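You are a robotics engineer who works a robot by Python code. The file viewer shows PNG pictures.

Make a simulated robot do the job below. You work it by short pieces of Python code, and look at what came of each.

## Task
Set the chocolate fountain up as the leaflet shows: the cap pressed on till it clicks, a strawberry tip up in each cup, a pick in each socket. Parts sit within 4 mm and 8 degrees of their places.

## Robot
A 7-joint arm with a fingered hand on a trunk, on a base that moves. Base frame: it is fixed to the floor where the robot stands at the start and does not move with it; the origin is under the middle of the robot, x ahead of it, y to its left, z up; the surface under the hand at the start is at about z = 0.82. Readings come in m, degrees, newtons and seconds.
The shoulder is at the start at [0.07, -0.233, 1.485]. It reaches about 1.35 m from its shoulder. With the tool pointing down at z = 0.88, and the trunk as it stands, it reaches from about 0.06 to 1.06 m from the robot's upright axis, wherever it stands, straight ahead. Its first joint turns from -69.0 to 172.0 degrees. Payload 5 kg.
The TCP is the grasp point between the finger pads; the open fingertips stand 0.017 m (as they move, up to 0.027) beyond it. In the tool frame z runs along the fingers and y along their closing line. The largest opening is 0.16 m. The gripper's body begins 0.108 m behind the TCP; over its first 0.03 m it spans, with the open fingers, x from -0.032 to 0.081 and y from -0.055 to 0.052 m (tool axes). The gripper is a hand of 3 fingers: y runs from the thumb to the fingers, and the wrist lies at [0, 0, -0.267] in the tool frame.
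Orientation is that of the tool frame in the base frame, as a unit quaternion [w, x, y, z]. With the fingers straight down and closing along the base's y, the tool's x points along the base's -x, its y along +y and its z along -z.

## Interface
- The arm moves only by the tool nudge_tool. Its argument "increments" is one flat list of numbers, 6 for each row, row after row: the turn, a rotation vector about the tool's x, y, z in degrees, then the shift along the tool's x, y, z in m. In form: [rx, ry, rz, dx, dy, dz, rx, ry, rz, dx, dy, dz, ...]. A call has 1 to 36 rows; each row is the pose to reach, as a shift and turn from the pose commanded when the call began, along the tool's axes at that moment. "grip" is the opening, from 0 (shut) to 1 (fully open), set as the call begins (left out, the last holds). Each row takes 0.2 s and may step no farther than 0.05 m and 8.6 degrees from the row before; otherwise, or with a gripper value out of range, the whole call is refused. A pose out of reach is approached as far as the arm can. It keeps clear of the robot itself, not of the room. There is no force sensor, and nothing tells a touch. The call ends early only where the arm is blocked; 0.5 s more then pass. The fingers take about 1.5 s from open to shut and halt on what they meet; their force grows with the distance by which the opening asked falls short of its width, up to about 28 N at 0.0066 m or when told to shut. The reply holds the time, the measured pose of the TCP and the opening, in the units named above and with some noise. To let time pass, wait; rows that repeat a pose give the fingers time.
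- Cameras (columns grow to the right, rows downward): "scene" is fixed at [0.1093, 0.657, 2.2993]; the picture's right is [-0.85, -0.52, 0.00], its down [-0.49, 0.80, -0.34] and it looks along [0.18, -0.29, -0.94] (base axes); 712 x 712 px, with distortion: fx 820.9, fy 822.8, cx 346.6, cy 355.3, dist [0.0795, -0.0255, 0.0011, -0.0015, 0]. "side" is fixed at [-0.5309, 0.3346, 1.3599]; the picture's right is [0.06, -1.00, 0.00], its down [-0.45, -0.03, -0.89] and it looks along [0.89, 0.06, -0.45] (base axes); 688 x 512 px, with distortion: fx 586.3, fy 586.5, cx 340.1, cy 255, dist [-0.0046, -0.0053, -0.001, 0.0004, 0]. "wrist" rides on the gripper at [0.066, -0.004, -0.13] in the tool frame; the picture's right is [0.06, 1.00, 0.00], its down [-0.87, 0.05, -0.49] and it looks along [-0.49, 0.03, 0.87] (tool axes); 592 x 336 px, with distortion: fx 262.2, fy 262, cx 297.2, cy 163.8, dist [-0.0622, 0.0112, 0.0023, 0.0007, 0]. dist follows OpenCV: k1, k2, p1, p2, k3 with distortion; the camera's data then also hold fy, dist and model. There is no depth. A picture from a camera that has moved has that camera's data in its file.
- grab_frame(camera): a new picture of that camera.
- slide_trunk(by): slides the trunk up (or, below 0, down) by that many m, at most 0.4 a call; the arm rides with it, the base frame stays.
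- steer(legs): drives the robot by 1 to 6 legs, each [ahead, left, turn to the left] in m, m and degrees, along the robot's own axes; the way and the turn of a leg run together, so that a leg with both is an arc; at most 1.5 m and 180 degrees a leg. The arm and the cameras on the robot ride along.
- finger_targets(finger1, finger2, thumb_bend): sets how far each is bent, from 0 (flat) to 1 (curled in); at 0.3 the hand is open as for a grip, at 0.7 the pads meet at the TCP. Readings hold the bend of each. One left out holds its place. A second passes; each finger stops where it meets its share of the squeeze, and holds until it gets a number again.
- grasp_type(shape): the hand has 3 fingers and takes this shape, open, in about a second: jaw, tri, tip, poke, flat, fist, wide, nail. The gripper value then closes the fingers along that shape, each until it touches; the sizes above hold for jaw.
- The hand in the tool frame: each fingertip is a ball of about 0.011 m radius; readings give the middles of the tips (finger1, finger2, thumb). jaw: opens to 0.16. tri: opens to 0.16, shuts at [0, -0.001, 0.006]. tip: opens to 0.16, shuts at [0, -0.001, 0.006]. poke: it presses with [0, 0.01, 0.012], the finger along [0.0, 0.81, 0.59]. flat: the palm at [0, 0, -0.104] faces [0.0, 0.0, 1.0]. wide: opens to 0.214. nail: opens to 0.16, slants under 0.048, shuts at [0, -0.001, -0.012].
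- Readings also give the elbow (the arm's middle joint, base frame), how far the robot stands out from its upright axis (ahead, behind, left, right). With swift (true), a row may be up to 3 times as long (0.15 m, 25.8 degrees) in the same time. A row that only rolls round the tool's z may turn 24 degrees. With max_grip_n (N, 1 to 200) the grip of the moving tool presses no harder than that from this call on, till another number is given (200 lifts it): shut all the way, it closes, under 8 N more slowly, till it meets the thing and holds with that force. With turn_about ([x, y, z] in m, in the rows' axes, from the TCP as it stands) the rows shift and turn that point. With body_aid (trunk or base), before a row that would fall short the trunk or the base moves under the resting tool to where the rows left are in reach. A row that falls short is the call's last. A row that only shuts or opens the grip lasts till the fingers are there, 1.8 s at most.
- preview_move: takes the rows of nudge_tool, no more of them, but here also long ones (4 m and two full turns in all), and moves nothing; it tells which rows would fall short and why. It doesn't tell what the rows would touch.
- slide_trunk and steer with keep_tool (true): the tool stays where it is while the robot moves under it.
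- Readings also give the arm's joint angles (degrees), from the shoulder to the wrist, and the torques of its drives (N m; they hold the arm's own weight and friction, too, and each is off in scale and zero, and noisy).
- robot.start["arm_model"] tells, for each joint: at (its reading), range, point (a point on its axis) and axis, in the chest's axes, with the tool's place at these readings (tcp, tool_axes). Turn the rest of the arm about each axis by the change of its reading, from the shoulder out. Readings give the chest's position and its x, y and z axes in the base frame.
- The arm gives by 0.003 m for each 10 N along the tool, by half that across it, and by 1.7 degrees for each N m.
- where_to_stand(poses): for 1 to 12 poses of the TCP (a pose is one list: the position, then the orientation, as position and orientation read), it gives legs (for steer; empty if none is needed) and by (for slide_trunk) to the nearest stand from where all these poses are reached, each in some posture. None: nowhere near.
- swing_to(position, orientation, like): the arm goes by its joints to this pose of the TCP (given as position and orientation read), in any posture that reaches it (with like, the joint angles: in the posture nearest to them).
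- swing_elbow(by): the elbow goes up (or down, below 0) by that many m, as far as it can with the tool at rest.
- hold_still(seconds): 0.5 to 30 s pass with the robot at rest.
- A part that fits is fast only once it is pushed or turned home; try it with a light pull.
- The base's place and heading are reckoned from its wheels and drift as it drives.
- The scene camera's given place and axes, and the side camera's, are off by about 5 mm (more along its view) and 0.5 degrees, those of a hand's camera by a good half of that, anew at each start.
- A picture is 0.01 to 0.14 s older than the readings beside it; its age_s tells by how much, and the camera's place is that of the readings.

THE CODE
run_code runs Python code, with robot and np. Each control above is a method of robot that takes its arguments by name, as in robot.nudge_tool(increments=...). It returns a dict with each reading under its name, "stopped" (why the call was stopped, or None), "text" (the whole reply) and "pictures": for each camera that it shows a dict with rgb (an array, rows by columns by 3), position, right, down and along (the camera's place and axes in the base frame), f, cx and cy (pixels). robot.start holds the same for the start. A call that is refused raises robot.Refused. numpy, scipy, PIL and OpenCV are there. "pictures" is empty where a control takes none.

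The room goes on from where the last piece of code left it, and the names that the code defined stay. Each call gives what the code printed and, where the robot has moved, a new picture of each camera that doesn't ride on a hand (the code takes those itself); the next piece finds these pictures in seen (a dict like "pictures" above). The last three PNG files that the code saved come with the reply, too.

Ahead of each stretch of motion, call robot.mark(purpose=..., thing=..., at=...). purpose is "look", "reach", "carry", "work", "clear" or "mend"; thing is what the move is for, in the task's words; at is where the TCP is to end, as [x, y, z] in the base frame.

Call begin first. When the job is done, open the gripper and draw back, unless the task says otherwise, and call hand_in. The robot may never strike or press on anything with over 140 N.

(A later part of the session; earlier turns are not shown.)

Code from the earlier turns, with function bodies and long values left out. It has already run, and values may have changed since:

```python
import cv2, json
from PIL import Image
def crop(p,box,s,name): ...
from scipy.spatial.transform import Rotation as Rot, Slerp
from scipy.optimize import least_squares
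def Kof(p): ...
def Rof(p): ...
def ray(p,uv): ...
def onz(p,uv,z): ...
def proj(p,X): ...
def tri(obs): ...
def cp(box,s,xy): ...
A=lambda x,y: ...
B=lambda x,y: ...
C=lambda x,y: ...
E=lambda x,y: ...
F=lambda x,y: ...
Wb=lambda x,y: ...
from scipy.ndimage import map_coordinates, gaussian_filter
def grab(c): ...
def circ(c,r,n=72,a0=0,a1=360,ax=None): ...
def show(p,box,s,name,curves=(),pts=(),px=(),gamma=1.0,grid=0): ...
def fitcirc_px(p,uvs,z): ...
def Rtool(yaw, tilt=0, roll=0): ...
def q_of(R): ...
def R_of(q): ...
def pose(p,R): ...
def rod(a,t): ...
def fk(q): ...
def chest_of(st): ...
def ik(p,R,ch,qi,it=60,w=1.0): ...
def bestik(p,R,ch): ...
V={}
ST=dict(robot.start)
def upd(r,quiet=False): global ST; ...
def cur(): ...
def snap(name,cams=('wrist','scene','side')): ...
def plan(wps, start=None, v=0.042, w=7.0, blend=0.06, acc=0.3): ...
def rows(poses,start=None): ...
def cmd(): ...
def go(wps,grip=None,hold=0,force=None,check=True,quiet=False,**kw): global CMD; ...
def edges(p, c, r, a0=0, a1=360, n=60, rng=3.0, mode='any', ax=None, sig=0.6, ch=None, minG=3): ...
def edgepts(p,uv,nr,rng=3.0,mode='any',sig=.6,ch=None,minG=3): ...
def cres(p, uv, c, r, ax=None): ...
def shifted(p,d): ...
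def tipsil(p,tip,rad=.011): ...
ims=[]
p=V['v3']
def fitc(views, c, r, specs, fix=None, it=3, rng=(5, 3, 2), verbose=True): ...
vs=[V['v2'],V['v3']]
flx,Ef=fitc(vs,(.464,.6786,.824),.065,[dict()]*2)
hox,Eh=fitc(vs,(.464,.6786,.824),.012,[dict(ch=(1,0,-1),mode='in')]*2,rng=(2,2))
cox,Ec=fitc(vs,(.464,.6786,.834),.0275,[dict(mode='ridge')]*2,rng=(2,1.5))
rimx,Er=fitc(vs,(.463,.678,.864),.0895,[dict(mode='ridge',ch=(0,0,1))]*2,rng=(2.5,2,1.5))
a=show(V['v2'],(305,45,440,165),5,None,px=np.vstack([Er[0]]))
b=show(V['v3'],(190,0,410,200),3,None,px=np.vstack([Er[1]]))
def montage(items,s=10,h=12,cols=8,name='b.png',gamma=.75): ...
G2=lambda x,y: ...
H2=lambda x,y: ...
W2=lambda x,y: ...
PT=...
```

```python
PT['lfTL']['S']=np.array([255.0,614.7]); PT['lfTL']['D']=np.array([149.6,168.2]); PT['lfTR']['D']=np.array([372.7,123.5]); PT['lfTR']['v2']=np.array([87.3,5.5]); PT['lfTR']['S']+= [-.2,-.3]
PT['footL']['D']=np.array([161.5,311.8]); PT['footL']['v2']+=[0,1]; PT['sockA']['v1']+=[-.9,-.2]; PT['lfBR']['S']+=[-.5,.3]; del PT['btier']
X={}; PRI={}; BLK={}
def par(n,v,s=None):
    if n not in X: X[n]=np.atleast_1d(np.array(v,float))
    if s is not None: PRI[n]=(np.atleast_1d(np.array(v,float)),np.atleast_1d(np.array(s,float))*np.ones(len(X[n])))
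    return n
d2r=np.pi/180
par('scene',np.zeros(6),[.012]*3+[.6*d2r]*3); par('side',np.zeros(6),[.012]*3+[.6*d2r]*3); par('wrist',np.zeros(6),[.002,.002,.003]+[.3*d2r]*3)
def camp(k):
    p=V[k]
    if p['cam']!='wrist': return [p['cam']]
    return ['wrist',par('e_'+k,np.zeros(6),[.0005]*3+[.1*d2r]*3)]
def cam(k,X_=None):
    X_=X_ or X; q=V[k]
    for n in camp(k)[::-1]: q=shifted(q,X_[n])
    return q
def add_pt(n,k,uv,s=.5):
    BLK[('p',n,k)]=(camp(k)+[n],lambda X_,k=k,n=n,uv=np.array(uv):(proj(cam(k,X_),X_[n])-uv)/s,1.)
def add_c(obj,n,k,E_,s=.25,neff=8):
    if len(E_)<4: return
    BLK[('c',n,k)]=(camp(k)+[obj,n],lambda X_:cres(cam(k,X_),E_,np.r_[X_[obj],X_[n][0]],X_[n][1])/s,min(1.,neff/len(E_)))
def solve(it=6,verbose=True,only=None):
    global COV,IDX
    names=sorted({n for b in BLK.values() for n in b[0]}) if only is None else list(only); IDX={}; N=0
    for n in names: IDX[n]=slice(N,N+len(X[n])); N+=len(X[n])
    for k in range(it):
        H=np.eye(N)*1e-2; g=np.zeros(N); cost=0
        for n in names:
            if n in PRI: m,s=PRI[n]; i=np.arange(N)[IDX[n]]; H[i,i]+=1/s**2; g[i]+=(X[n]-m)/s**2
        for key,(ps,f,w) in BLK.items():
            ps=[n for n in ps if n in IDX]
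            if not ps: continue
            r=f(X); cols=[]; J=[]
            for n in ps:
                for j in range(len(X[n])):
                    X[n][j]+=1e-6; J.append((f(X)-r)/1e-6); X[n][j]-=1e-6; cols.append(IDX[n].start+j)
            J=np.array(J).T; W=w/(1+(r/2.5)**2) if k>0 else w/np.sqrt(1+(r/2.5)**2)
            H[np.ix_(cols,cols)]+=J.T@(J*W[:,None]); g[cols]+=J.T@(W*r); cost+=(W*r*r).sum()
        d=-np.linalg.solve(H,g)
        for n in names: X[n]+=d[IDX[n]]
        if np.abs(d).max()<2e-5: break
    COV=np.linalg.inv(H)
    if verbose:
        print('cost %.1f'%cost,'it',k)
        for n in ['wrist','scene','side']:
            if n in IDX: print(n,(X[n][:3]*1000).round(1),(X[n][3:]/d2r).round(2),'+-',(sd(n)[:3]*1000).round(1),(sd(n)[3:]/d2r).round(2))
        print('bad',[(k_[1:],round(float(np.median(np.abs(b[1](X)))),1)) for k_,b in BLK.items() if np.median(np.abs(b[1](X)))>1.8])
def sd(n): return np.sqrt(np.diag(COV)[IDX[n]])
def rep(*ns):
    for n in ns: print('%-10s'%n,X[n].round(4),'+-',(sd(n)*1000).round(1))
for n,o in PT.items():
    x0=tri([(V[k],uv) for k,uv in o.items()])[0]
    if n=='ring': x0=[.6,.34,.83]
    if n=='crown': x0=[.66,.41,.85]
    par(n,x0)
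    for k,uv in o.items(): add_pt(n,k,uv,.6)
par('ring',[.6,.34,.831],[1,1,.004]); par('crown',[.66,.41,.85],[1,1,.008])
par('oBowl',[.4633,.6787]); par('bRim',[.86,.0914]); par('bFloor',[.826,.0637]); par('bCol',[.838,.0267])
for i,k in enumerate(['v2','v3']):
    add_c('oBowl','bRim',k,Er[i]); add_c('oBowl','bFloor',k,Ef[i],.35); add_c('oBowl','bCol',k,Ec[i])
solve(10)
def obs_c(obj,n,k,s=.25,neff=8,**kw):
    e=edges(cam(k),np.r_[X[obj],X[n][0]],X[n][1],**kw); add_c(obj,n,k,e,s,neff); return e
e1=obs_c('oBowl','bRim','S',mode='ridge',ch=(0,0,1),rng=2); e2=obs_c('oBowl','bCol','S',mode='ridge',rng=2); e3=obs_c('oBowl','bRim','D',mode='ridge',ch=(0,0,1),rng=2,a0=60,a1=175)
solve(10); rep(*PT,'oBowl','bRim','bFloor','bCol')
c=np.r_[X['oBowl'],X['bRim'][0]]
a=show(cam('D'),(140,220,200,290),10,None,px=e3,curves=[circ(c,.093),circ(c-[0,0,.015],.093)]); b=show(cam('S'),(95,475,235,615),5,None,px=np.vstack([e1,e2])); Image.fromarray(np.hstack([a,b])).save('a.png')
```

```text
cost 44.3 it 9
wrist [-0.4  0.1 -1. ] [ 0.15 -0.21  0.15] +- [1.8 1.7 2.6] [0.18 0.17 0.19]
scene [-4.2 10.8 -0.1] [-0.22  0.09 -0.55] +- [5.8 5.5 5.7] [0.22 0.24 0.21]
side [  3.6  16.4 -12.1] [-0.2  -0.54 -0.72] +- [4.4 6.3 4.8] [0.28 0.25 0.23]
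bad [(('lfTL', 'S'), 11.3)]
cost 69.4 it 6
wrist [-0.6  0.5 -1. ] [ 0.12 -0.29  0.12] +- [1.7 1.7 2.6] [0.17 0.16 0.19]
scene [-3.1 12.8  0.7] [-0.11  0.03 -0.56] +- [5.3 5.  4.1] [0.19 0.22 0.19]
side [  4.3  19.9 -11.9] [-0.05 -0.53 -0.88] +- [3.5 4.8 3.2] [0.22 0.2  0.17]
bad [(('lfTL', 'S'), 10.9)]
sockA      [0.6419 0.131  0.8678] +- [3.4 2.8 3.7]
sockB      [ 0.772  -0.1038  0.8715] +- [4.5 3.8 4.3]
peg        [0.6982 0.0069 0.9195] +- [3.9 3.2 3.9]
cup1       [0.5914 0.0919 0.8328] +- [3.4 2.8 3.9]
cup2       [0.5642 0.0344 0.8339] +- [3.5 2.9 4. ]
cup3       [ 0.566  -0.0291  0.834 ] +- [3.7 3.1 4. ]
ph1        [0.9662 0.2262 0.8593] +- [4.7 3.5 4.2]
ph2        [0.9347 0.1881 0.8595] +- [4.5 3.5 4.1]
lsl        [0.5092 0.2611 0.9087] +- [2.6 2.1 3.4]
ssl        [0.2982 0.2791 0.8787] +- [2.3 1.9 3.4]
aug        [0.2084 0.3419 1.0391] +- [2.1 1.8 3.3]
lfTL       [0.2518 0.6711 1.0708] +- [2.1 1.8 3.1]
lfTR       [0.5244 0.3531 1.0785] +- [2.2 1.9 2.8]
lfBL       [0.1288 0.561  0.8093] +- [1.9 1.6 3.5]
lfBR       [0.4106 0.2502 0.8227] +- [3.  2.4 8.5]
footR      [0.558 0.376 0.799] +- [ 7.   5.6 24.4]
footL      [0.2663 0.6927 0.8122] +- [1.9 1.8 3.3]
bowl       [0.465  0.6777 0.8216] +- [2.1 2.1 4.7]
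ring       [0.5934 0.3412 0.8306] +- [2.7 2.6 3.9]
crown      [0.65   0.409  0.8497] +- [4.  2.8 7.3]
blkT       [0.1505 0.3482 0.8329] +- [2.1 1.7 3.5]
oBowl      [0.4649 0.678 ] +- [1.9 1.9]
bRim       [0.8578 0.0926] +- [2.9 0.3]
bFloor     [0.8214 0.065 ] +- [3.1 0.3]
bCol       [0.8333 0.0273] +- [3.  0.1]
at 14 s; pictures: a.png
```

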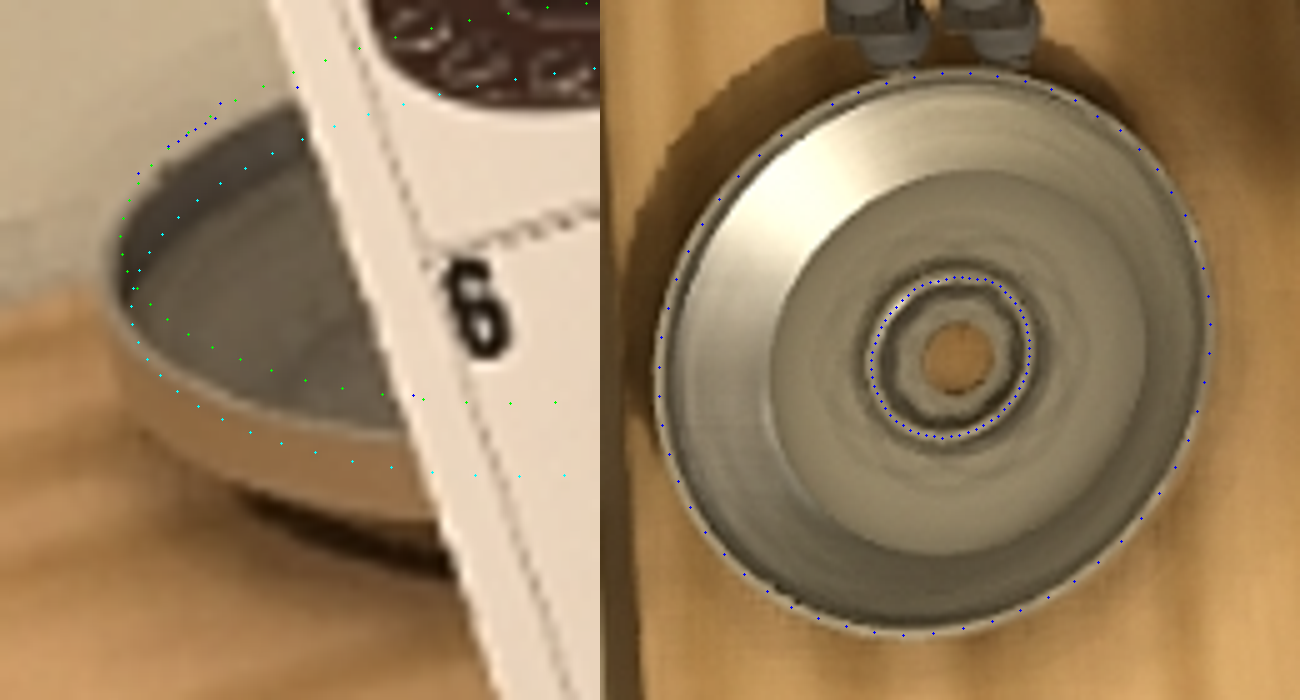

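```python
par('drift',np.zeros(3),[.012,.012,1.2*d2r]); par('scene',np.zeros(6),[.005,.005,.008]+[.45*d2r]*3); par('side',np.zeros(6),[.005,.005,.008]+[.45*d2r]*3)
def camp(k):
    p=V[k]
    if p['cam']!='wrist': return [p['cam'],'drift']
    return ['wrist',par('e_'+k,np.zeros(6),[.0005]*3+[.1*d2r]*3)]+(['drift'] if k=='v0' else [])
def cam(k,X_=None):
    X_=X_ or X; q=V[k]
    for n in camp(k)[::-1]:
        if n=='drift':
            d=X_[n]; c,s=np.cos(d[2]),np.sin(d[2]); Rz=np.array([[c,-s,0],[s,c,0],[0,0,1]]); q=dict(q); q['position']=Rz@q['position']+[d[0],d[1],0]
            for a in ('right','down','along'): q[a]=Rz@q[a]
        else: q=shifted(q,X_[n])
    return q
for key in list(BLK):
    ps,f,w=BLK[key]
    if V[key[2]]['cam']!='wrist': BLK[key]=(ps+['drift'],f,w)
del BLK[('c','bRim','D')]
def track(k1,k2,uv,win=15):
    g=lambda k:cv2.cvtColor(V[k]['rgb'],cv2.COLOR_RGB2GRAY)
    o,s,e=cv2.calcOpticalFlowPyrLK(g(k1),g(k2),np.float32(uv).reshape(-1,1,2),None,winSize=(win,win),maxLevel=2); return o.reshape(-1,2)[0].astype(float)
for n in ['sockA','cup1','lsl','lfTR','lfBR']: add_pt(n,'v0',track('v1','v0',PT[n]['v1']),.6)
par('zt',.82,.006)
def ontable(n,dz=0,s=.0007,i=2): BLK[('t',n,'zt')]=([n,'zt'],lambda X_:np.array([(X_[n][i]-X_['zt'][0]-dz)/s]),1.)
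for n in ['lfBL','lfBR','footR','footL']: ontable(n,.002,.0015)
ontable('bowl',.001,.001); ontable('bFloor',.003,.001,0)
for n in ['lfTL','footL']:
    keep={k:BLK.pop(k) for k in list(BLK) if k[1]==n}; solve(10); print('without',n,X['drift'],X['zt']); BLK.update(keep)
montage([(n+':'+k,cam(k),proj(cam(k),tri([(cam(k2),uv) for k2,uv in PT[n].items()])[0])) for n in ['lfTL','footL','lfTR','lfBL'] for k in PT[n]],s=6,h=20,cols=5)
```

```text
cost 56.4 it 7
wrist [-0.2  0.9 -2. ] [ 0.1  -0.13  0.07] +- [1.7 1.6 2.3] [0.17 0.16 0.18]
scene [-1.8  4.6  2. ] [-0.2  -0.04 -0.08] +- [3.9 3.6 3.8] [0.15 0.16 0.2 ]
side [ 0.7  5.1 -3.2] [-0.48 -0.06 -0.15] +- [3.4 3.6 3.4] [0.19 0.19 0.2 ]
bad [(('lfTR', 'D'), 2.1)]
without lfTL [-0.001   0.0009  0.0111] [0.819]
cost 62.7 it 9
wrist [-0.1  0.8 -1.9] [ 0.1  -0.13  0.07] +- [1.7 1.6 2.3] [0.17 0.16 0.18]
scene [-1.8  4.1  2.3] [-0.23 -0.04 -0.07] +- [3.9 3.6 3.8] [0.15 0.16 0.2 ]
side [ 0.7  5.  -4.9] [-0.48 -0.08 -0.18] +- [3.4 3.6 3.7] [0.19 0.19 0.22]
bad [(('lfTR', 'D'), 2.1), (('lfTL', 'S'), 12.8)]
without footL [-0.0009  0.0008  0.0112] [0.8189]
at 14 s; pictures: b.png
```

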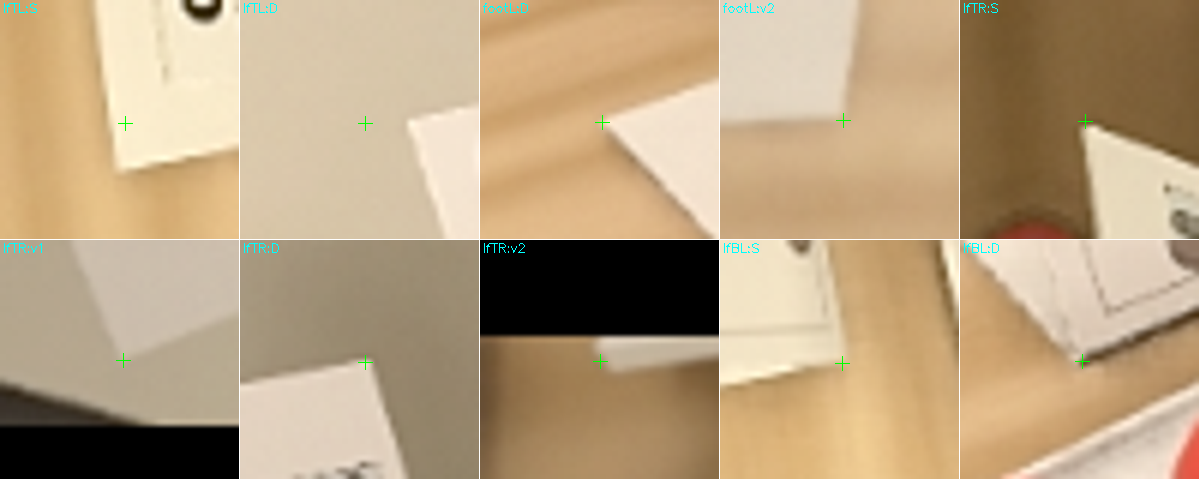

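```python
for k in list(BLK):
    if k[1]=='lfTL': del BLK[k]
del PT['lfTL']
solve(10); rep('zt','oBowl','bRim','bFloor','bCol','peg','sockA','sockB')
c=X['oBowl']
go([((c[0],c[1],.90),Rtool(42)),((c[0],c[1],.847),Rtool(42),.02)])
snap('v4')
robot.mark(purpose='reach',thing='bowl',at=[float(c[0]),float(c[1]),.847])
def setgrip(g,force=None,n=1):
    a=dict(increments=[0.]*6*n,grip=float(g))
    if force is not None: a['max_grip_n']=force
    return upd(robot.nudge_tool(**a))
a=show(V['v4'],(0,0,592,336),2,'a.png');
```

```text
cost 56.4 it 6
wrist [-0.2  0.9 -2. ] [ 0.1  -0.13  0.07] +- [1.7 1.6 2.3] [0.17 0.16 0.18]
scene [-1.8  4.6  2. ] [-0.2  -0.04 -0.08] +- [3.9 3.6 3.8] [0.15 0.16 0.2 ]
side [ 0.7  5.1 -3.2] [-0.48 -0.06 -0.15] +- [3.4 3.6 3.4] [0.19 0.19 0.2 ]
bad [(('lfTR', 'D'), 2.1)]
zt         [0.819] +- [2.7]
oBowl      [0.464 0.679] +- [1.8 1.9]
bRim       [0.8584 0.0928] +- [2.6 0.3]
bFloor     [0.822  0.0651] +- [2.7 0.3]
bCol       [0.8339 0.0273] +- [2.6 0.1]
peg        [0.7    0.0077 0.9182] +- [3.8 3.2 3.7]
sockA      [0.6429 0.1324 0.8685] +- [3.4 2.8 3.5]
sockB      [ 0.7753 -0.1035  0.8681] +- [4.5 3.8 4.1]
t 15.4 pos [0.4613, 0.6781, 0.8462] q [0.0, -0.358, 0.934, -0.001] w 0.213 stopped None 
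   joints [84.5, -4.6, -126.1, 49.4, -58.1, 17.4, 64.5] chest z 1.4836 tips [[0.0152, 0.1174, -0.0109], [-0.0148, 0.1173, -0.0116], [0.0002, -0.1188, -0.0149]]
   rows 7 err mm [-2.7 -0.9 -0.8] deg [-0.11 -0.04 -0.06]
at 15 s; pictures: scene, side, a.png
```

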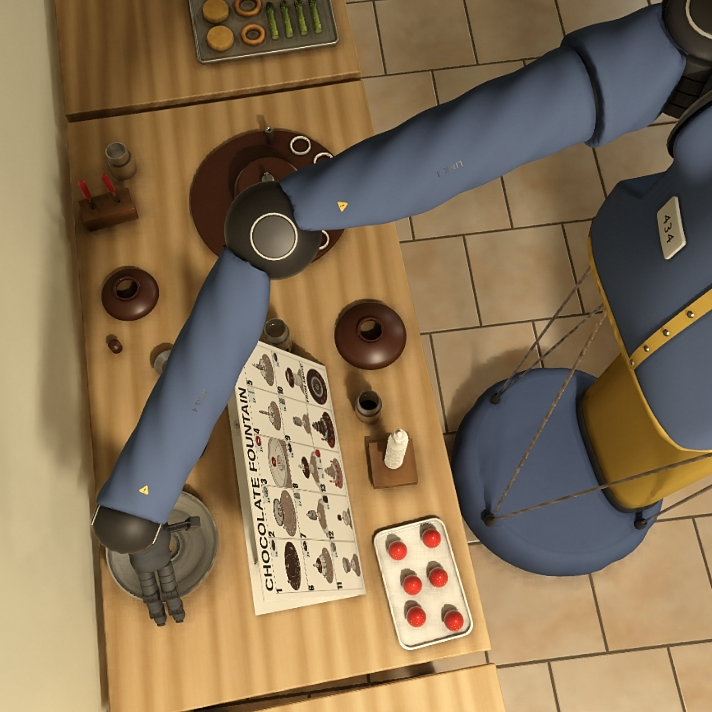

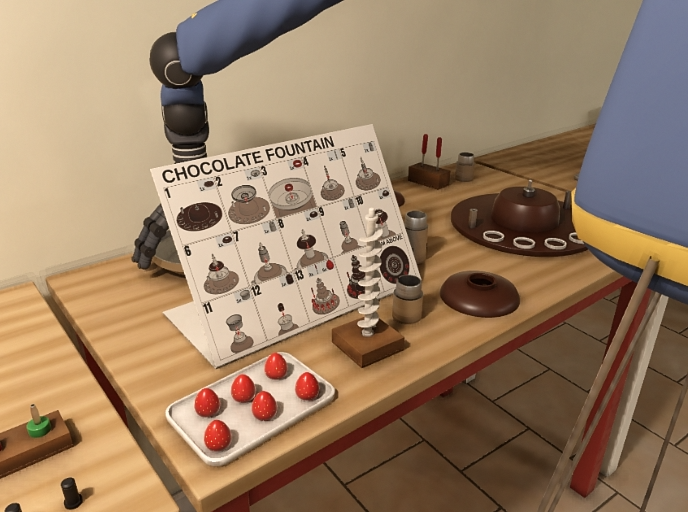

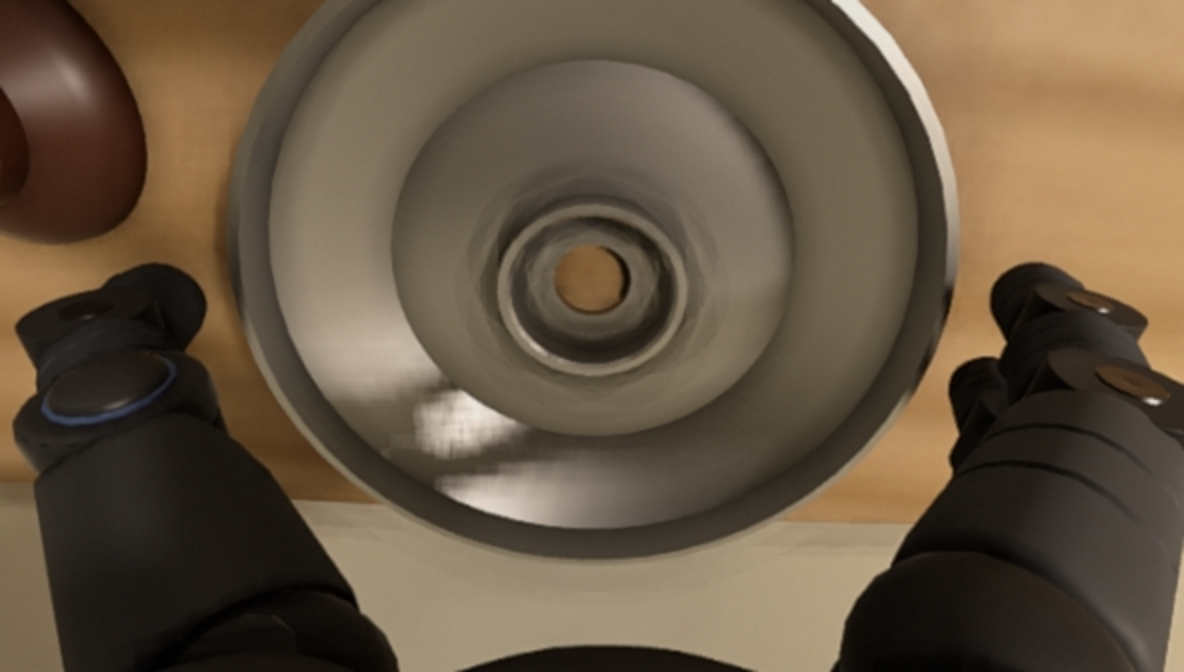

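```python
e1=obs_c('oBowl','bCol','v4',mode='ridge',rng=3); e2=obs_c('oBowl','bFloor','v4',s=.35,rng=3)
par('bBand',[.843,.0915]); e4=obs_c('oBowl','bBand','v4',rng=5,s=.35); obs_c('oBowl','bBand','v3',rng=2,s=.35,mode='in')
solve(6,False); e3=obs_c('oBowl','bRim','v4',mode='ridge',ch=(0,0,1),rng=3); e4=obs_c('oBowl','bBand','v4',rng=3,s=.35)
solve(); rep('zt','oBowl','bRim','bFloor','bCol','bBand')
p=cam('v4'); show(p,(0,0,592,336),2,'a.png',px=np.vstack([e1,e2,e3,e4]),curves=[tipsil(p,t) for t in p['st']['fingertips']],gamma=.7)
tp,R=cur(); print('rim centre in tool',R.inv().apply(np.r_[X['oBowl'],X['bRim'][0]]-tp),X['e_v4'],ST['elbow'])
```

```text
cost 117.7 it 5
wrist [-0.1  1.  -1.9] [ 0.15 -0.14  0.07] +- [1.6 1.5 2.2] [0.12 0.13 0.17]
scene [-1.9  4.5  3.1] [-0.21 -0.03 -0.09] +- [3.8 3.6 3.3] [0.14 0.15 0.2 ]
side [ 0.8  4.8 -2.6] [-0.49 -0.06 -0.13] +- [3.4 3.5 3.2] [0.18 0.19 0.2 ]
bad [(('lfTR', 'D'), 2.2), (('bRim', 'v4'), 2.7)]
zt         [0.8195] +- [2.5]
oBowl      [0.4636 0.6786] +- [1.6 1.8]
bRim       [0.8584 0.0927] +- [2.4 0.2]
bFloor     [0.8226 0.065 ] +- [2.4 0.2]
bCol       [0.8345 0.0274] +- [2.4 0.1]
bBand      [0.8447 0.0911] +- [2.4 0.3]
rim centre in tool [-0.002  -0.0012 -0.0122] [ 0.      0.0002  0.0002 -0.0002 -0.0003 -0.0002] [0.4342, 0.2941, 1.41]
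at 15 s; pictures: a.png
```

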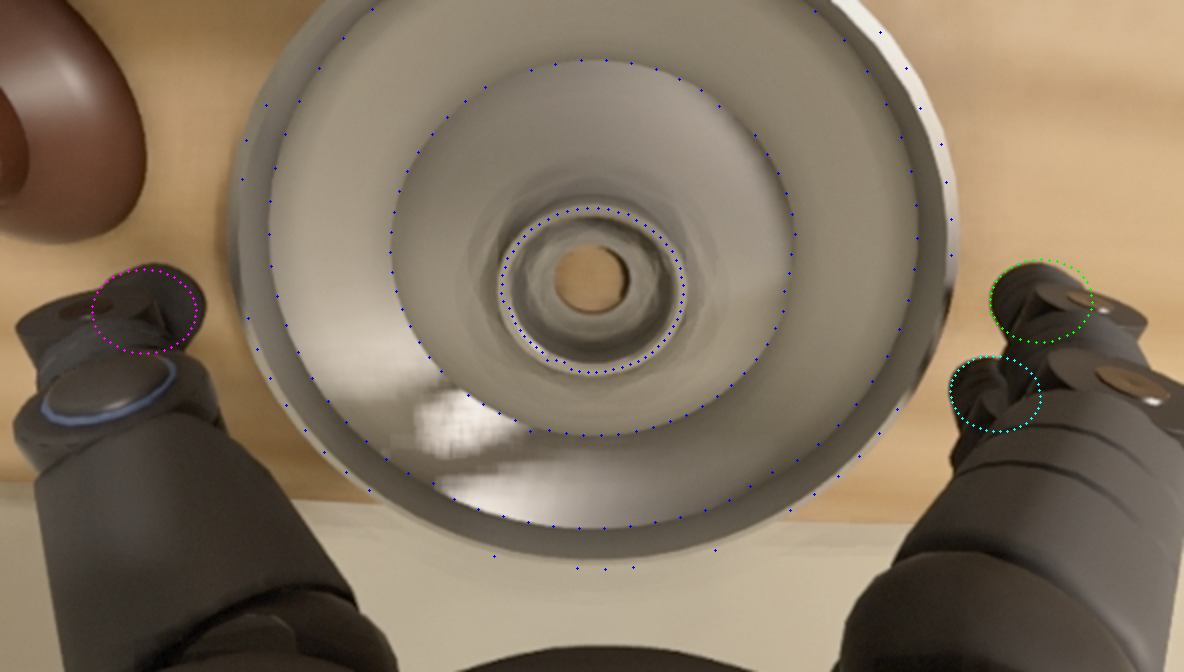

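```python
del BLK[('c','bRim','v4')]
setgrip(0,force=25)
snap('v5',('wrist',)); p=cam('v5'); print(ST['bend'],ST['joint torques'])
c=X['oBowl']
show(p,(0,0,592,336),2,'a.png',curves=[circ(np.r_[c,X[n][0]],X[n][1]) for n in ['bCol','bFloor','bBand']],gamma=.7);
```

```text
t 16.9 pos [0.4627, 0.6781, 0.8477] q [0.001, -0.356, 0.934, -0.002] w 0.1902 stopped None 
   joints [84.5, -4.7, -126.2, 49.4, -58.3, 17.4, 64.6] chest z 1.4837 tips [[0.0142, 0.1014, -0.0006], [-0.0143, 0.1025, -0.0013], [0.0005, -0.1061, -0.0053]]
[0.22, 0.22, 0.07] [64.85, -3.26, 11.46, -5.22, 1.15, 0.18, 0.11]
at 17 s; pictures: scene, side, a.png
```

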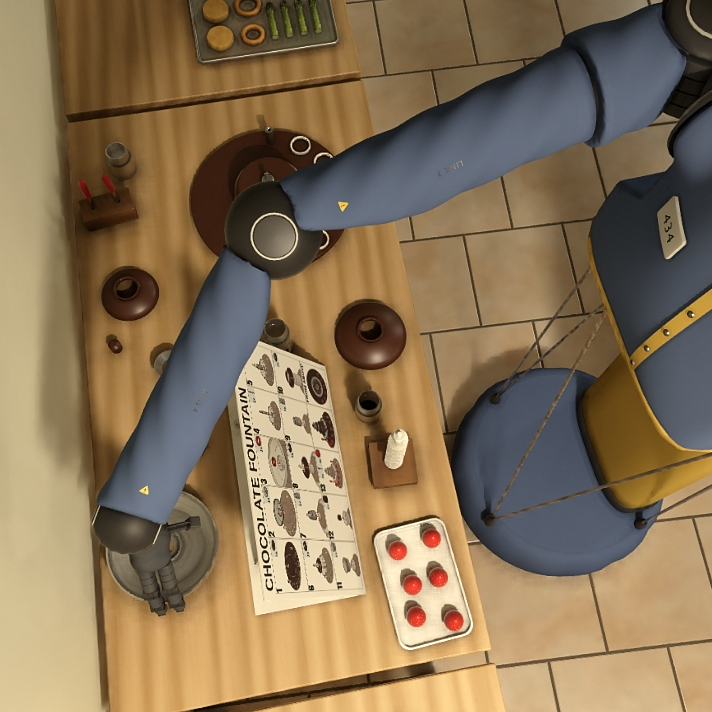

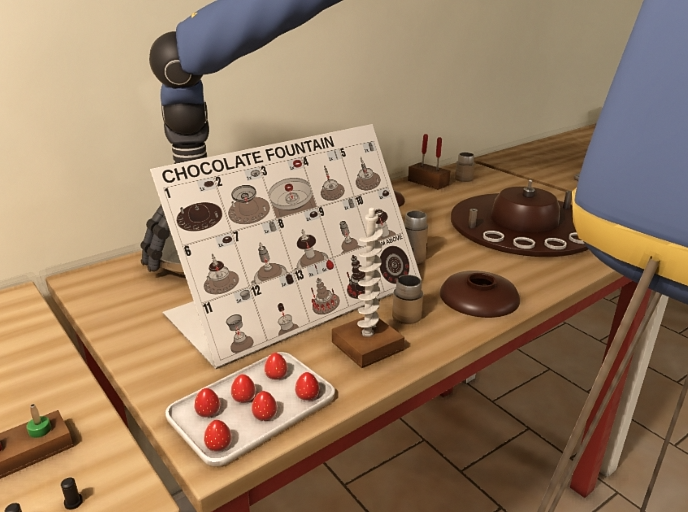

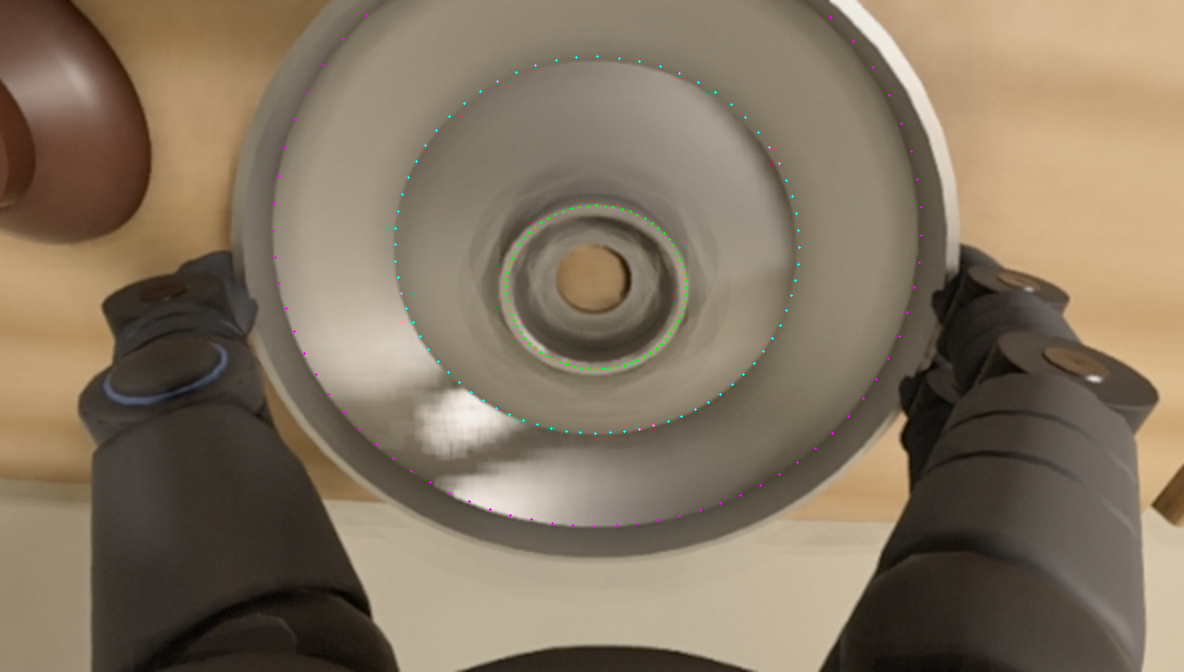

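```python
NV=np.array([.746,.666]); TV=np.array([-.666,.746])
def nt(n,t,z): return np.r_[n*NV+t*TV,z]
def tont(p): return np.array([np.dot(p[:2],NV),np.dot(p[:2],TV),p[2]])
print(tont(cur()[0]),tont(X['peg']))
robot.mark(purpose='carry',thing='bowl',at=[0.70,0.008,0.915])
c=cmd()[0]
go([((c[0],c[1],.88),Rtool(42),.015,.01),(nt(.785,.17,.985),Rtool(42),.035),(nt(.77,.02,.99),Rtool(42))],acc=.2)
snap('v6',('wrist',)); p=cam('v6'); print(ST['bend'],ST['joint torques'])
show(p,(0,0,592,336),2,'a.png',gamma=.7);
```

```text
[0.7968 0.1977 0.8477] [ 0.5272 -0.4601  0.9181]
t 20.0 pos [0.5594, 0.5282, 0.9908] q [0.0, -0.356, 0.934, -0.001] w 0.1888 stopped None 
   joints [98.2, 17.1, -122.3, 79.3, -61.9, 12.6, 66.9] chest z 1.4813 tips [[0.0142, 0.1014, -0.0006], [-0.0143, 0.1025, -0.0013], [-0.0006, -0.1052, -0.0043]]
   rows 13 err mm [-1.7  0.5  0.8] deg [-0.11 -0.04 -0.27]
[0.23, 0.22, 0.09] [66.99, 0.35, 17.33, -5.32, -0.02, -0.25, -0.1]
at 20 s; pictures: scene, side, a.png
```

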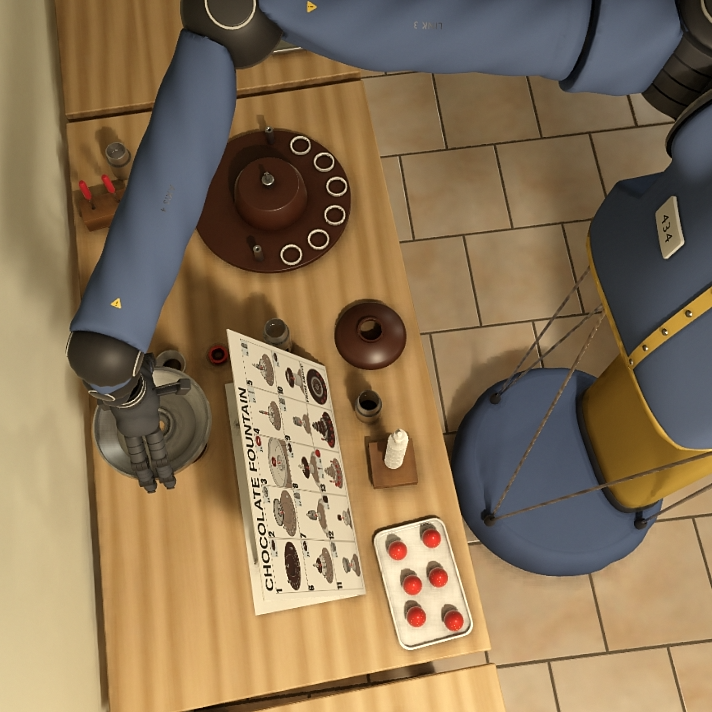

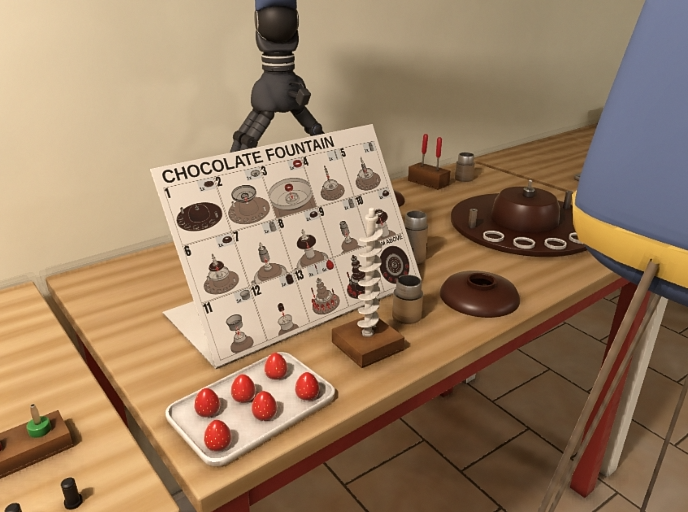

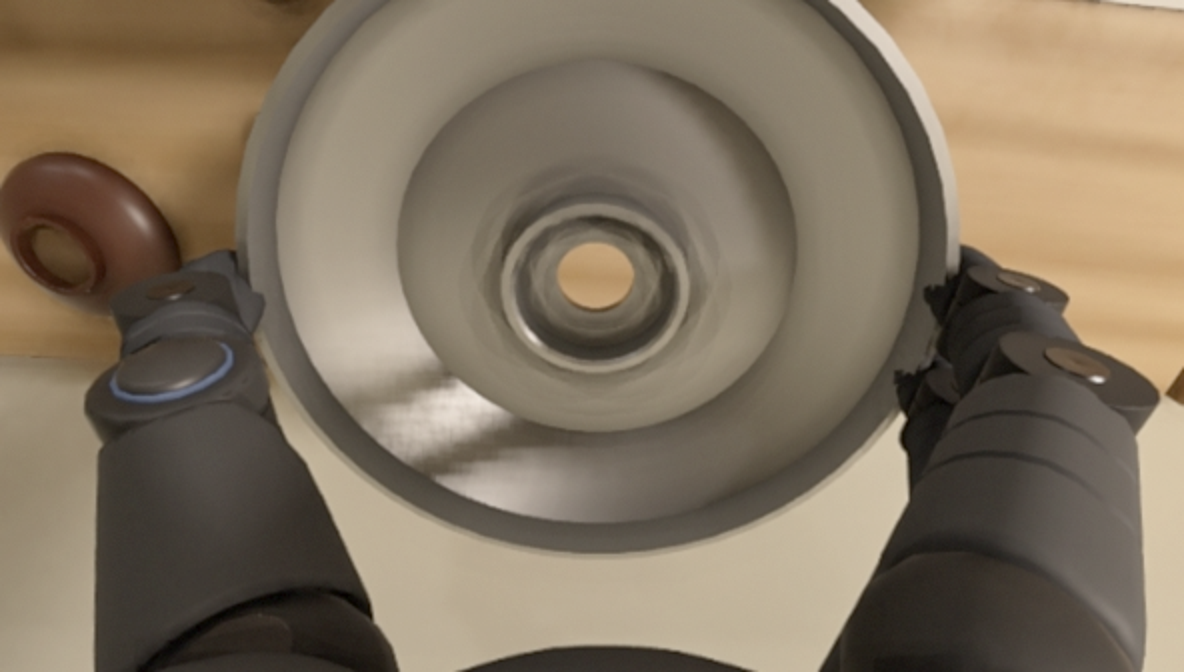

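```python
def toolcam(k):
    # wrist camera expressed in the tool frame (mount fit only)
    p=V[k]; tp,R=p['tcp']; q=dict(p); Ri=R.inv()
    q['position']=MOUNT[0].copy(); q['right'],q['down'],q['along']=MOUNT[1]
    return shifted(q,X['wrist'])
ms=[(V[k]['tcp'][1].inv().apply(V[k]['position']-V[k]['tcp'][0]),V[k]['tcp'][1].inv().apply(Rof(V[k]))) for k in V if V[k]['cam']=='wrist']
print(np.array([m[0] for m in ms]))
MOUNT=(np.mean([m[0] for m in ms],0),np.mean([m[1] for m in ms],0)); print(MOUNT)
def fitobj(p,c,ax,model,rng=(5,3,2),sax=5.,sc=None,draw=None,verbose=True):
    # model: list of (height along the axis, radius, edge args); returns centre and axis in p's frame
    ax0=np.array(ax,float)/np.linalg.norm(ax); u=np.cross(ax0,[0,1,0.01]); u/=np.linalg.norm(u); w=np.cross(ax0,u); x=np.r_[c,0,0.]; c0=np.array(c,float)
    AX=lambda x:(ax0+x[3]*u+x[4]*w)/np.linalg.norm(ax0+x[3]*u+x[4]*w)
    for g in rng:
        a=AX(x); E_=[edges(p,x[:3]+h*a,r,ax=a,**{**s,'rng':min(g,s.get('rng',99))}) for h,r,s in model]
        def f(x):
            a=AX(x); o=[cres(p,e,x[:3]+h*a,r,a) for (h,r,s),e in zip(model,E_) if len(e)]
            return np.concatenate(o+[x[3:]/(sax*d2r)*.5]+([(x[:3]-c0)/np.array(sc)*.5] if sc is not None else []))
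        s=least_squares(f,x,loss='cauchy',f_scale=.5,x_scale=[.001]*3+[.02]*2); x=s.x
    a=AX(x)
    if verbose: print('centre',x[:3],'axis',a,'n',[len(e) for e in E_],'mad %.2f'%np.median(np.abs(s.fun)))
    if draw: show(p,draw[0],draw[1],draw[2],curves=[circ(x[:3]+h*a,r,48,ax=a) for h,r,s in model],px=np.vstack(E_),gamma=.7)
    return x[:3],a
zf=X['bFloor'][0]
BOWL=[(0,X['bFloor'][1],dict()),(X['bCol'][0]-zf,X['bCol'][1],dict(mode='ridge',rng=3)),(X['bBand'][0]-zf,X['bBand'][1],dict())]
for k in ['v4','v5','v6']: hb=fitobj(toolcam(k),(-.002,0,.024),(0,0,-1),BOWL,draw=((100,0,500,300),3,'a.png'))
par('oF',X['peg'][:2]); par('hTop',[.884,.058]); par('pTop',[.829,.163]); par('boss',[.897,.0108])
BLK[('t','pegxy','oF')]=(['peg','oF'],lambda X_:(X_['peg'][:2]-X_['oF'])/.0003,1.)
cv=lambda:[circ(np.r_[X['oF'],X[n][0]],X[n][1],60) for n in ['hTop','pTop','boss']]
a=show(cam('D'),(440,165,600,265),6,None,curves=cv(),gamma=.7); b=show(cam('S'),(185,120,345,280),6,None,curves=cv(),gamma=.7); Image.fromarray(np.vstack([a,b])).save('b.png')
```

```text
[[ 0.0674 -0.0043 -0.1292]
 [ 0.0675 -0.0041 -0.1275]
 [ 0.0664 -0.0034 -0.1298]
 [ 0.0689 -0.0042 -0.1297]
 [ 0.0673 -0.004  -0.1301]
 [ 0.0676 -0.0042 -0.1288]
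 [ 0.0673 -0.0042 -0.1279]]
(array([ 0.0675, -0.004 , -0.129 ]), array([[ 0.063 ,  0.998 ,  0.0006],
       [-0.8692,  0.0552, -0.4914],
       [-0.4905,  0.0304,  0.8709]]))
centre [-0.002 -0.     0.024] axis [ 0. -0. -1.] n [55, 50, 39] mad 1.20
centre [-0.0021 -0.0006  0.0253] axis [-0.0031 -0.0054 -1.    ] n [54, 53, 49] mad 0.15
centre [-0.0019 -0.0001  0.0262] axis [-0.0136 -0.0108 -0.9998] n [57, 53, 47] mad 0.12
at 20 s; pictures: a.png, b.png
```

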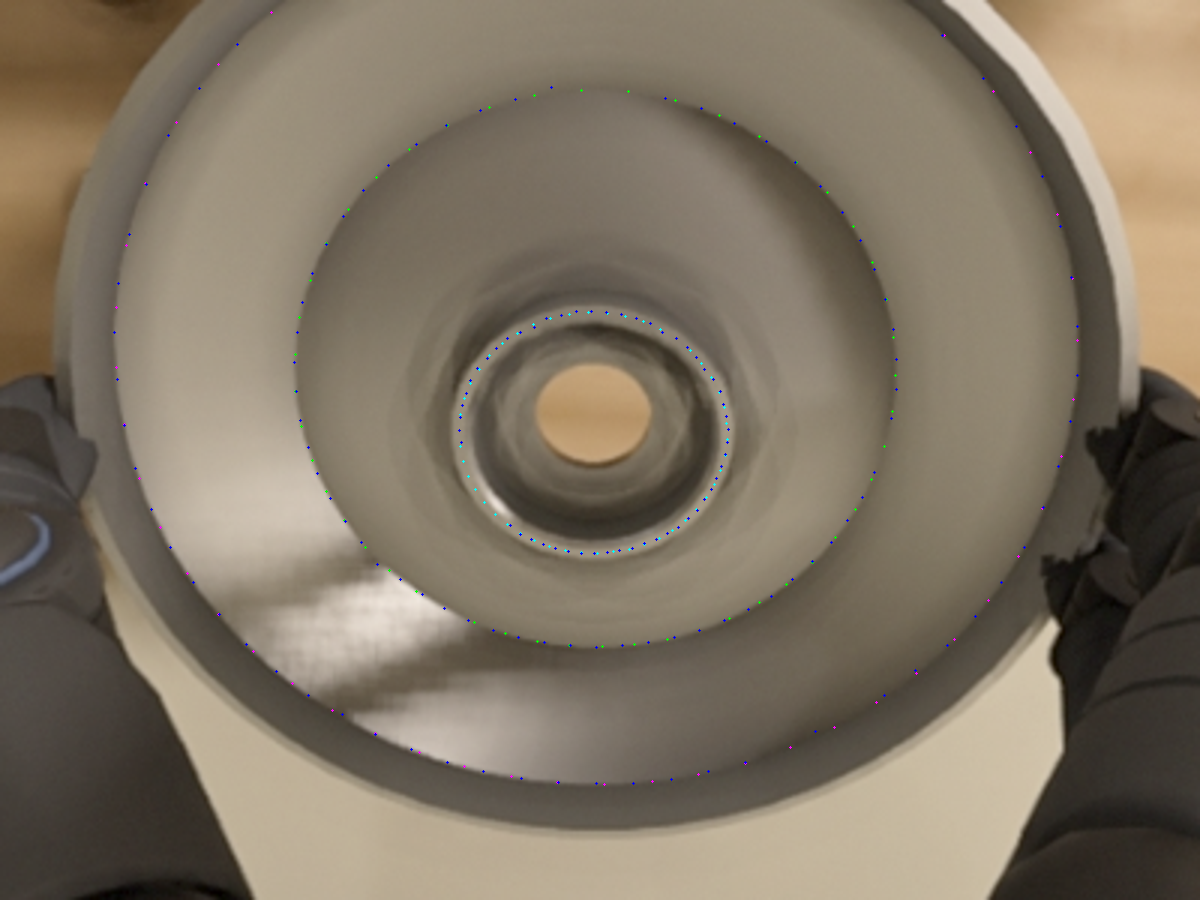

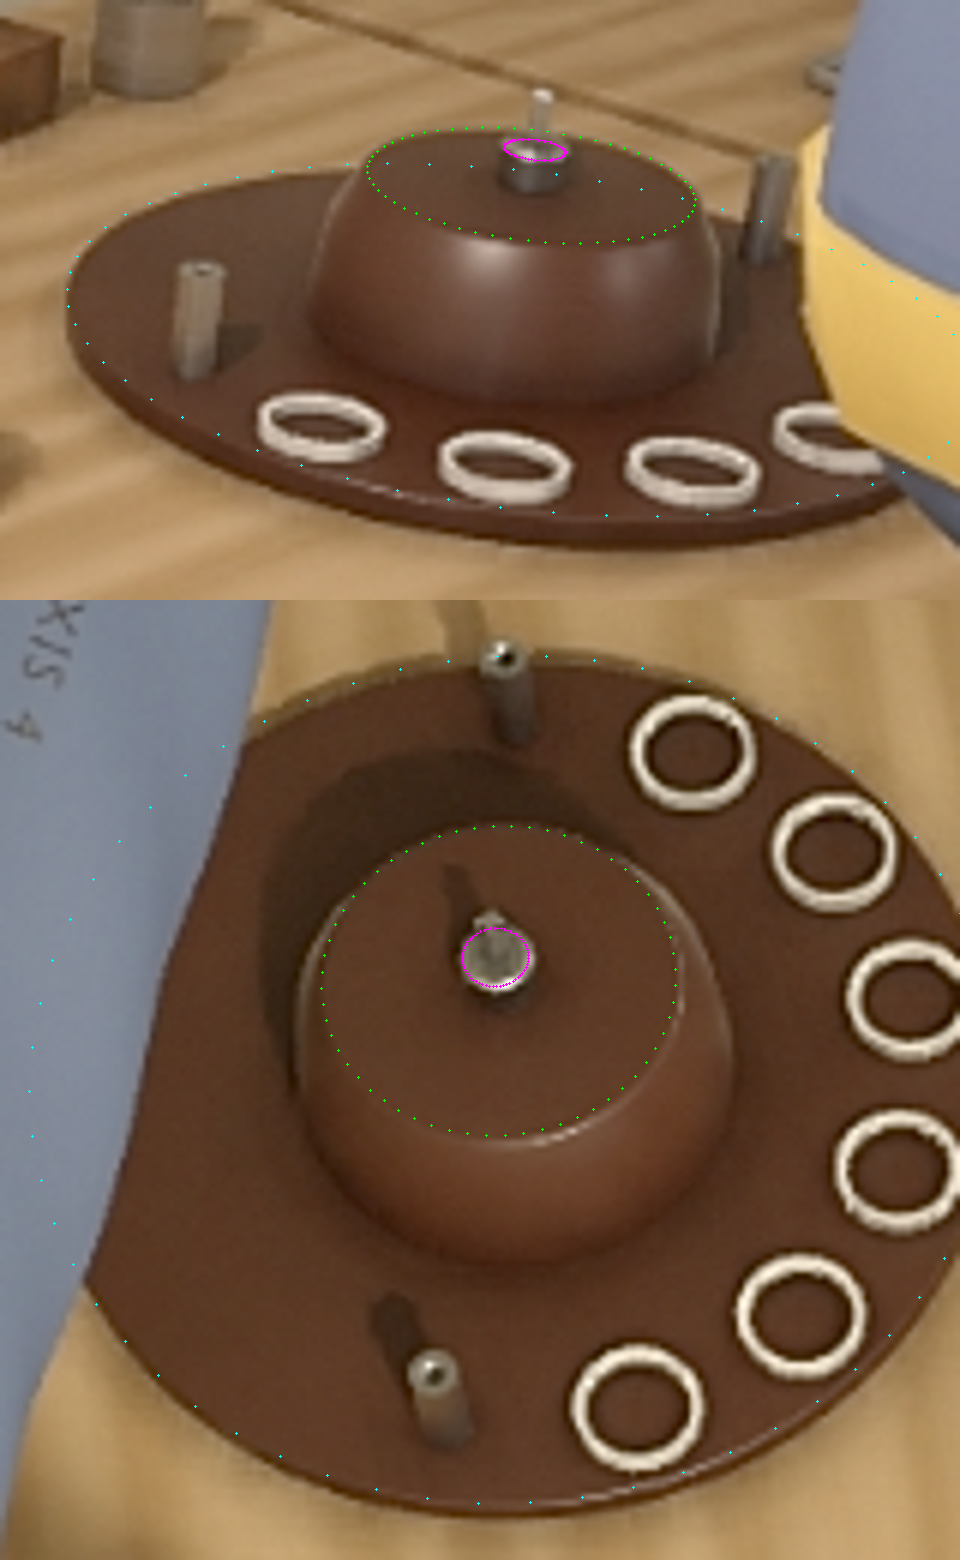

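```python
cm={'v2':((.49,.53,1.17),Rtool(35)),'v3':((.464,.677,.97),Rtool(42)),'v4':((.464,.679,.847),Rtool(42)),'v5':((.464,.679,.847),Rtool(42)),'v6':(nt(.77,.02,.99),Rtool(42))}
U,_,Vt=np.linalg.svd(MOUNT[1]); RM=U@Vt
def camtcp(p,m=np.array([.066,-.004,-.13])):
    R=Rot.from_matrix(Rof(p).T@RM); return np.array(p['position'])-R.apply(m),R
for k,(c,Rc) in cm.items():
    tp,R=camtcp(V[k]); rp,Rr=V[k]['tcp']
    print(k,'cam-cmd',((tp-c)*1000).round(1),np.degrees((R*Rc.inv()).as_rotvec()).round(2),' read-cmd',((rp-c)*1000).round(1),np.degrees((Rr*Rc.inv()).as_rotvec()).round(2),V[k]['age_s'])
obs_c('oF','hTop','S',rng=2,s=.4,minG=1.5); obs_c('oF','hTop','D',rng=1.5,s=.4,minG=1.5); obs_c('oF','boss','S',rng=2,mode='in',s=.3)
solve(); rep('oF','hTop','boss','peg','zt')
```

```text
v2 cam-cmd [-2.3  0.2 -0.2] [-0.01  0.12 -0.12]  read-cmd [-1.5 -0.2  0. ] [-0.03  0.11 -0.2 ] 0.036
v3 cam-cmd [-3.4 -1.5 -1. ] [-0.09 -0.08 -0.16]  read-cmd [-1.5  0.5 -0.8] [-0.11 -0.04 -0.16] 0.053
v4 cam-cmd [-3.8 -2.  -0.8] [-0.17  0.08 -0.21]  read-cmd [-2.7 -0.9 -0.8] [-0.11 -0.04 -0.06] 0.026
v5 cam-cmd [-2.4 -2.1 -0.5] [-0.19 -0.2  -0.21]  read-cmd [-1.3 -0.9  0.7] [-0.17 -0.19 -0.27] 0.031
v6 cam-cmd [-2.4 -0.3 -1.1] [ 0.  -0.1 -0.2]  read-cmd [-1.7  0.5  0.8] [-0.11 -0.04 -0.27] 0.042
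cost 105.4 it 5
wrist [-0.1  0.7 -2. ] [ 0.08 -0.1   0.06] +- [1.6 1.5 2.2] [0.13 0.13 0.17]
scene [-1.8  4.3  3.7] [-0.22 -0.05 -0.12] +- [3.8 3.5 3.3] [0.14 0.15 0.2 ]
side [ 0.6  4.3 -2.4] [-0.5  -0.06 -0.17] +- [3.4 3.4 3.2] [0.17 0.19 0.19]
bad [(('lfTR', 'D'), 2.1)]
oF         [0.6994 0.0081] +- [3.3 2.9]
hTop       [0.8835 0.0594] +- [3.2 0.3]
boss       [0.8966 0.0122] +- [3.3 0.2]
peg        [0.6994 0.0082 0.9185] +- [3.3 2.9 3.3]
zt         [0.8197] +- [2.5]
at 20 s; pictures: none, as the robot has not moved
```

```python
def snap(name,cams=('wrist','scene','side')):
    for c in cams:
        p=dict(grab(c)); p['cam']=c; p['tcp']=cur(); p['st']=dict(ST); p['cmd']=cmd(); V[name+{'wrist':'','scene':'S','side':'D'}[c]]=p
        if c=='wrist':   # two noisy readings of one pose: take their mean
            tp,R=camtcp(p,MOUNT[0]); rp,Rr=p['tcp']; Rm=Rot.concatenate([R,Rr]).mean(); pm=(tp+rp)/2
            p['raw']=(tp,R,rp,Rr); p['tcp']=(pm,Rm); p['position']=pm+Rm.apply(MOUNT[0]); p['right'],p['down'],p['along']=Rm.apply(RM)
    return V.get(name)
MOUNT=(MOUNT[0],RM)
OFF=np.array([-.0017,0,0])
Fxy=X['oF'].copy(); hd=lambda y:np.array([np.cos(y*d2r),np.sin(y*d2r),0])
tgt=np.r_[Fxy,.962]-.017*hd(42)-OFF
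go([(nt(.75,-.27,.995),Rtool(42),None,.1),(tgt+[0.01,0.01,.03],Rtool(42),None,.03),(tgt,Rtool(42),.015)],acc=.2)
snap('v7'); print(ST['bend'],ST['elbow'])
show(cam('v7'),(0,0,592,336),2,'a.png',gamma=.7); show(cam('v7'),(260,105,340,175),12,'b.png',gamma=.7,grid=10,curves=[circ(np.r_[X['oF'],X['boss'][0]],X['boss'][1],30)],pts=[X['peg']]);
```

```text
t 25.2 pos [0.6872, -0.0034, 0.9628] q [0.0, -0.356, 0.934, -0.001] w 0.1895 stopped None 
   joints [101.8, 72.7, -125.2, 111.3, -66.5, -5.7, 40.1] chest z 1.4835 tips [[0.0154, 0.1002, -0.0004], [-0.0155, 0.1014, -0.0011], [0.0, -0.1051, -0.0043]]
   rows 21 err mm [-1.3 -0.1  0.8] deg [-0.11 -0.04 -0.27]
[0.23, 0.22, 0.08] [0.6094, -0.3829, 1.5005]
at 25 s; pictures: scene, side, a.png, b.png
```

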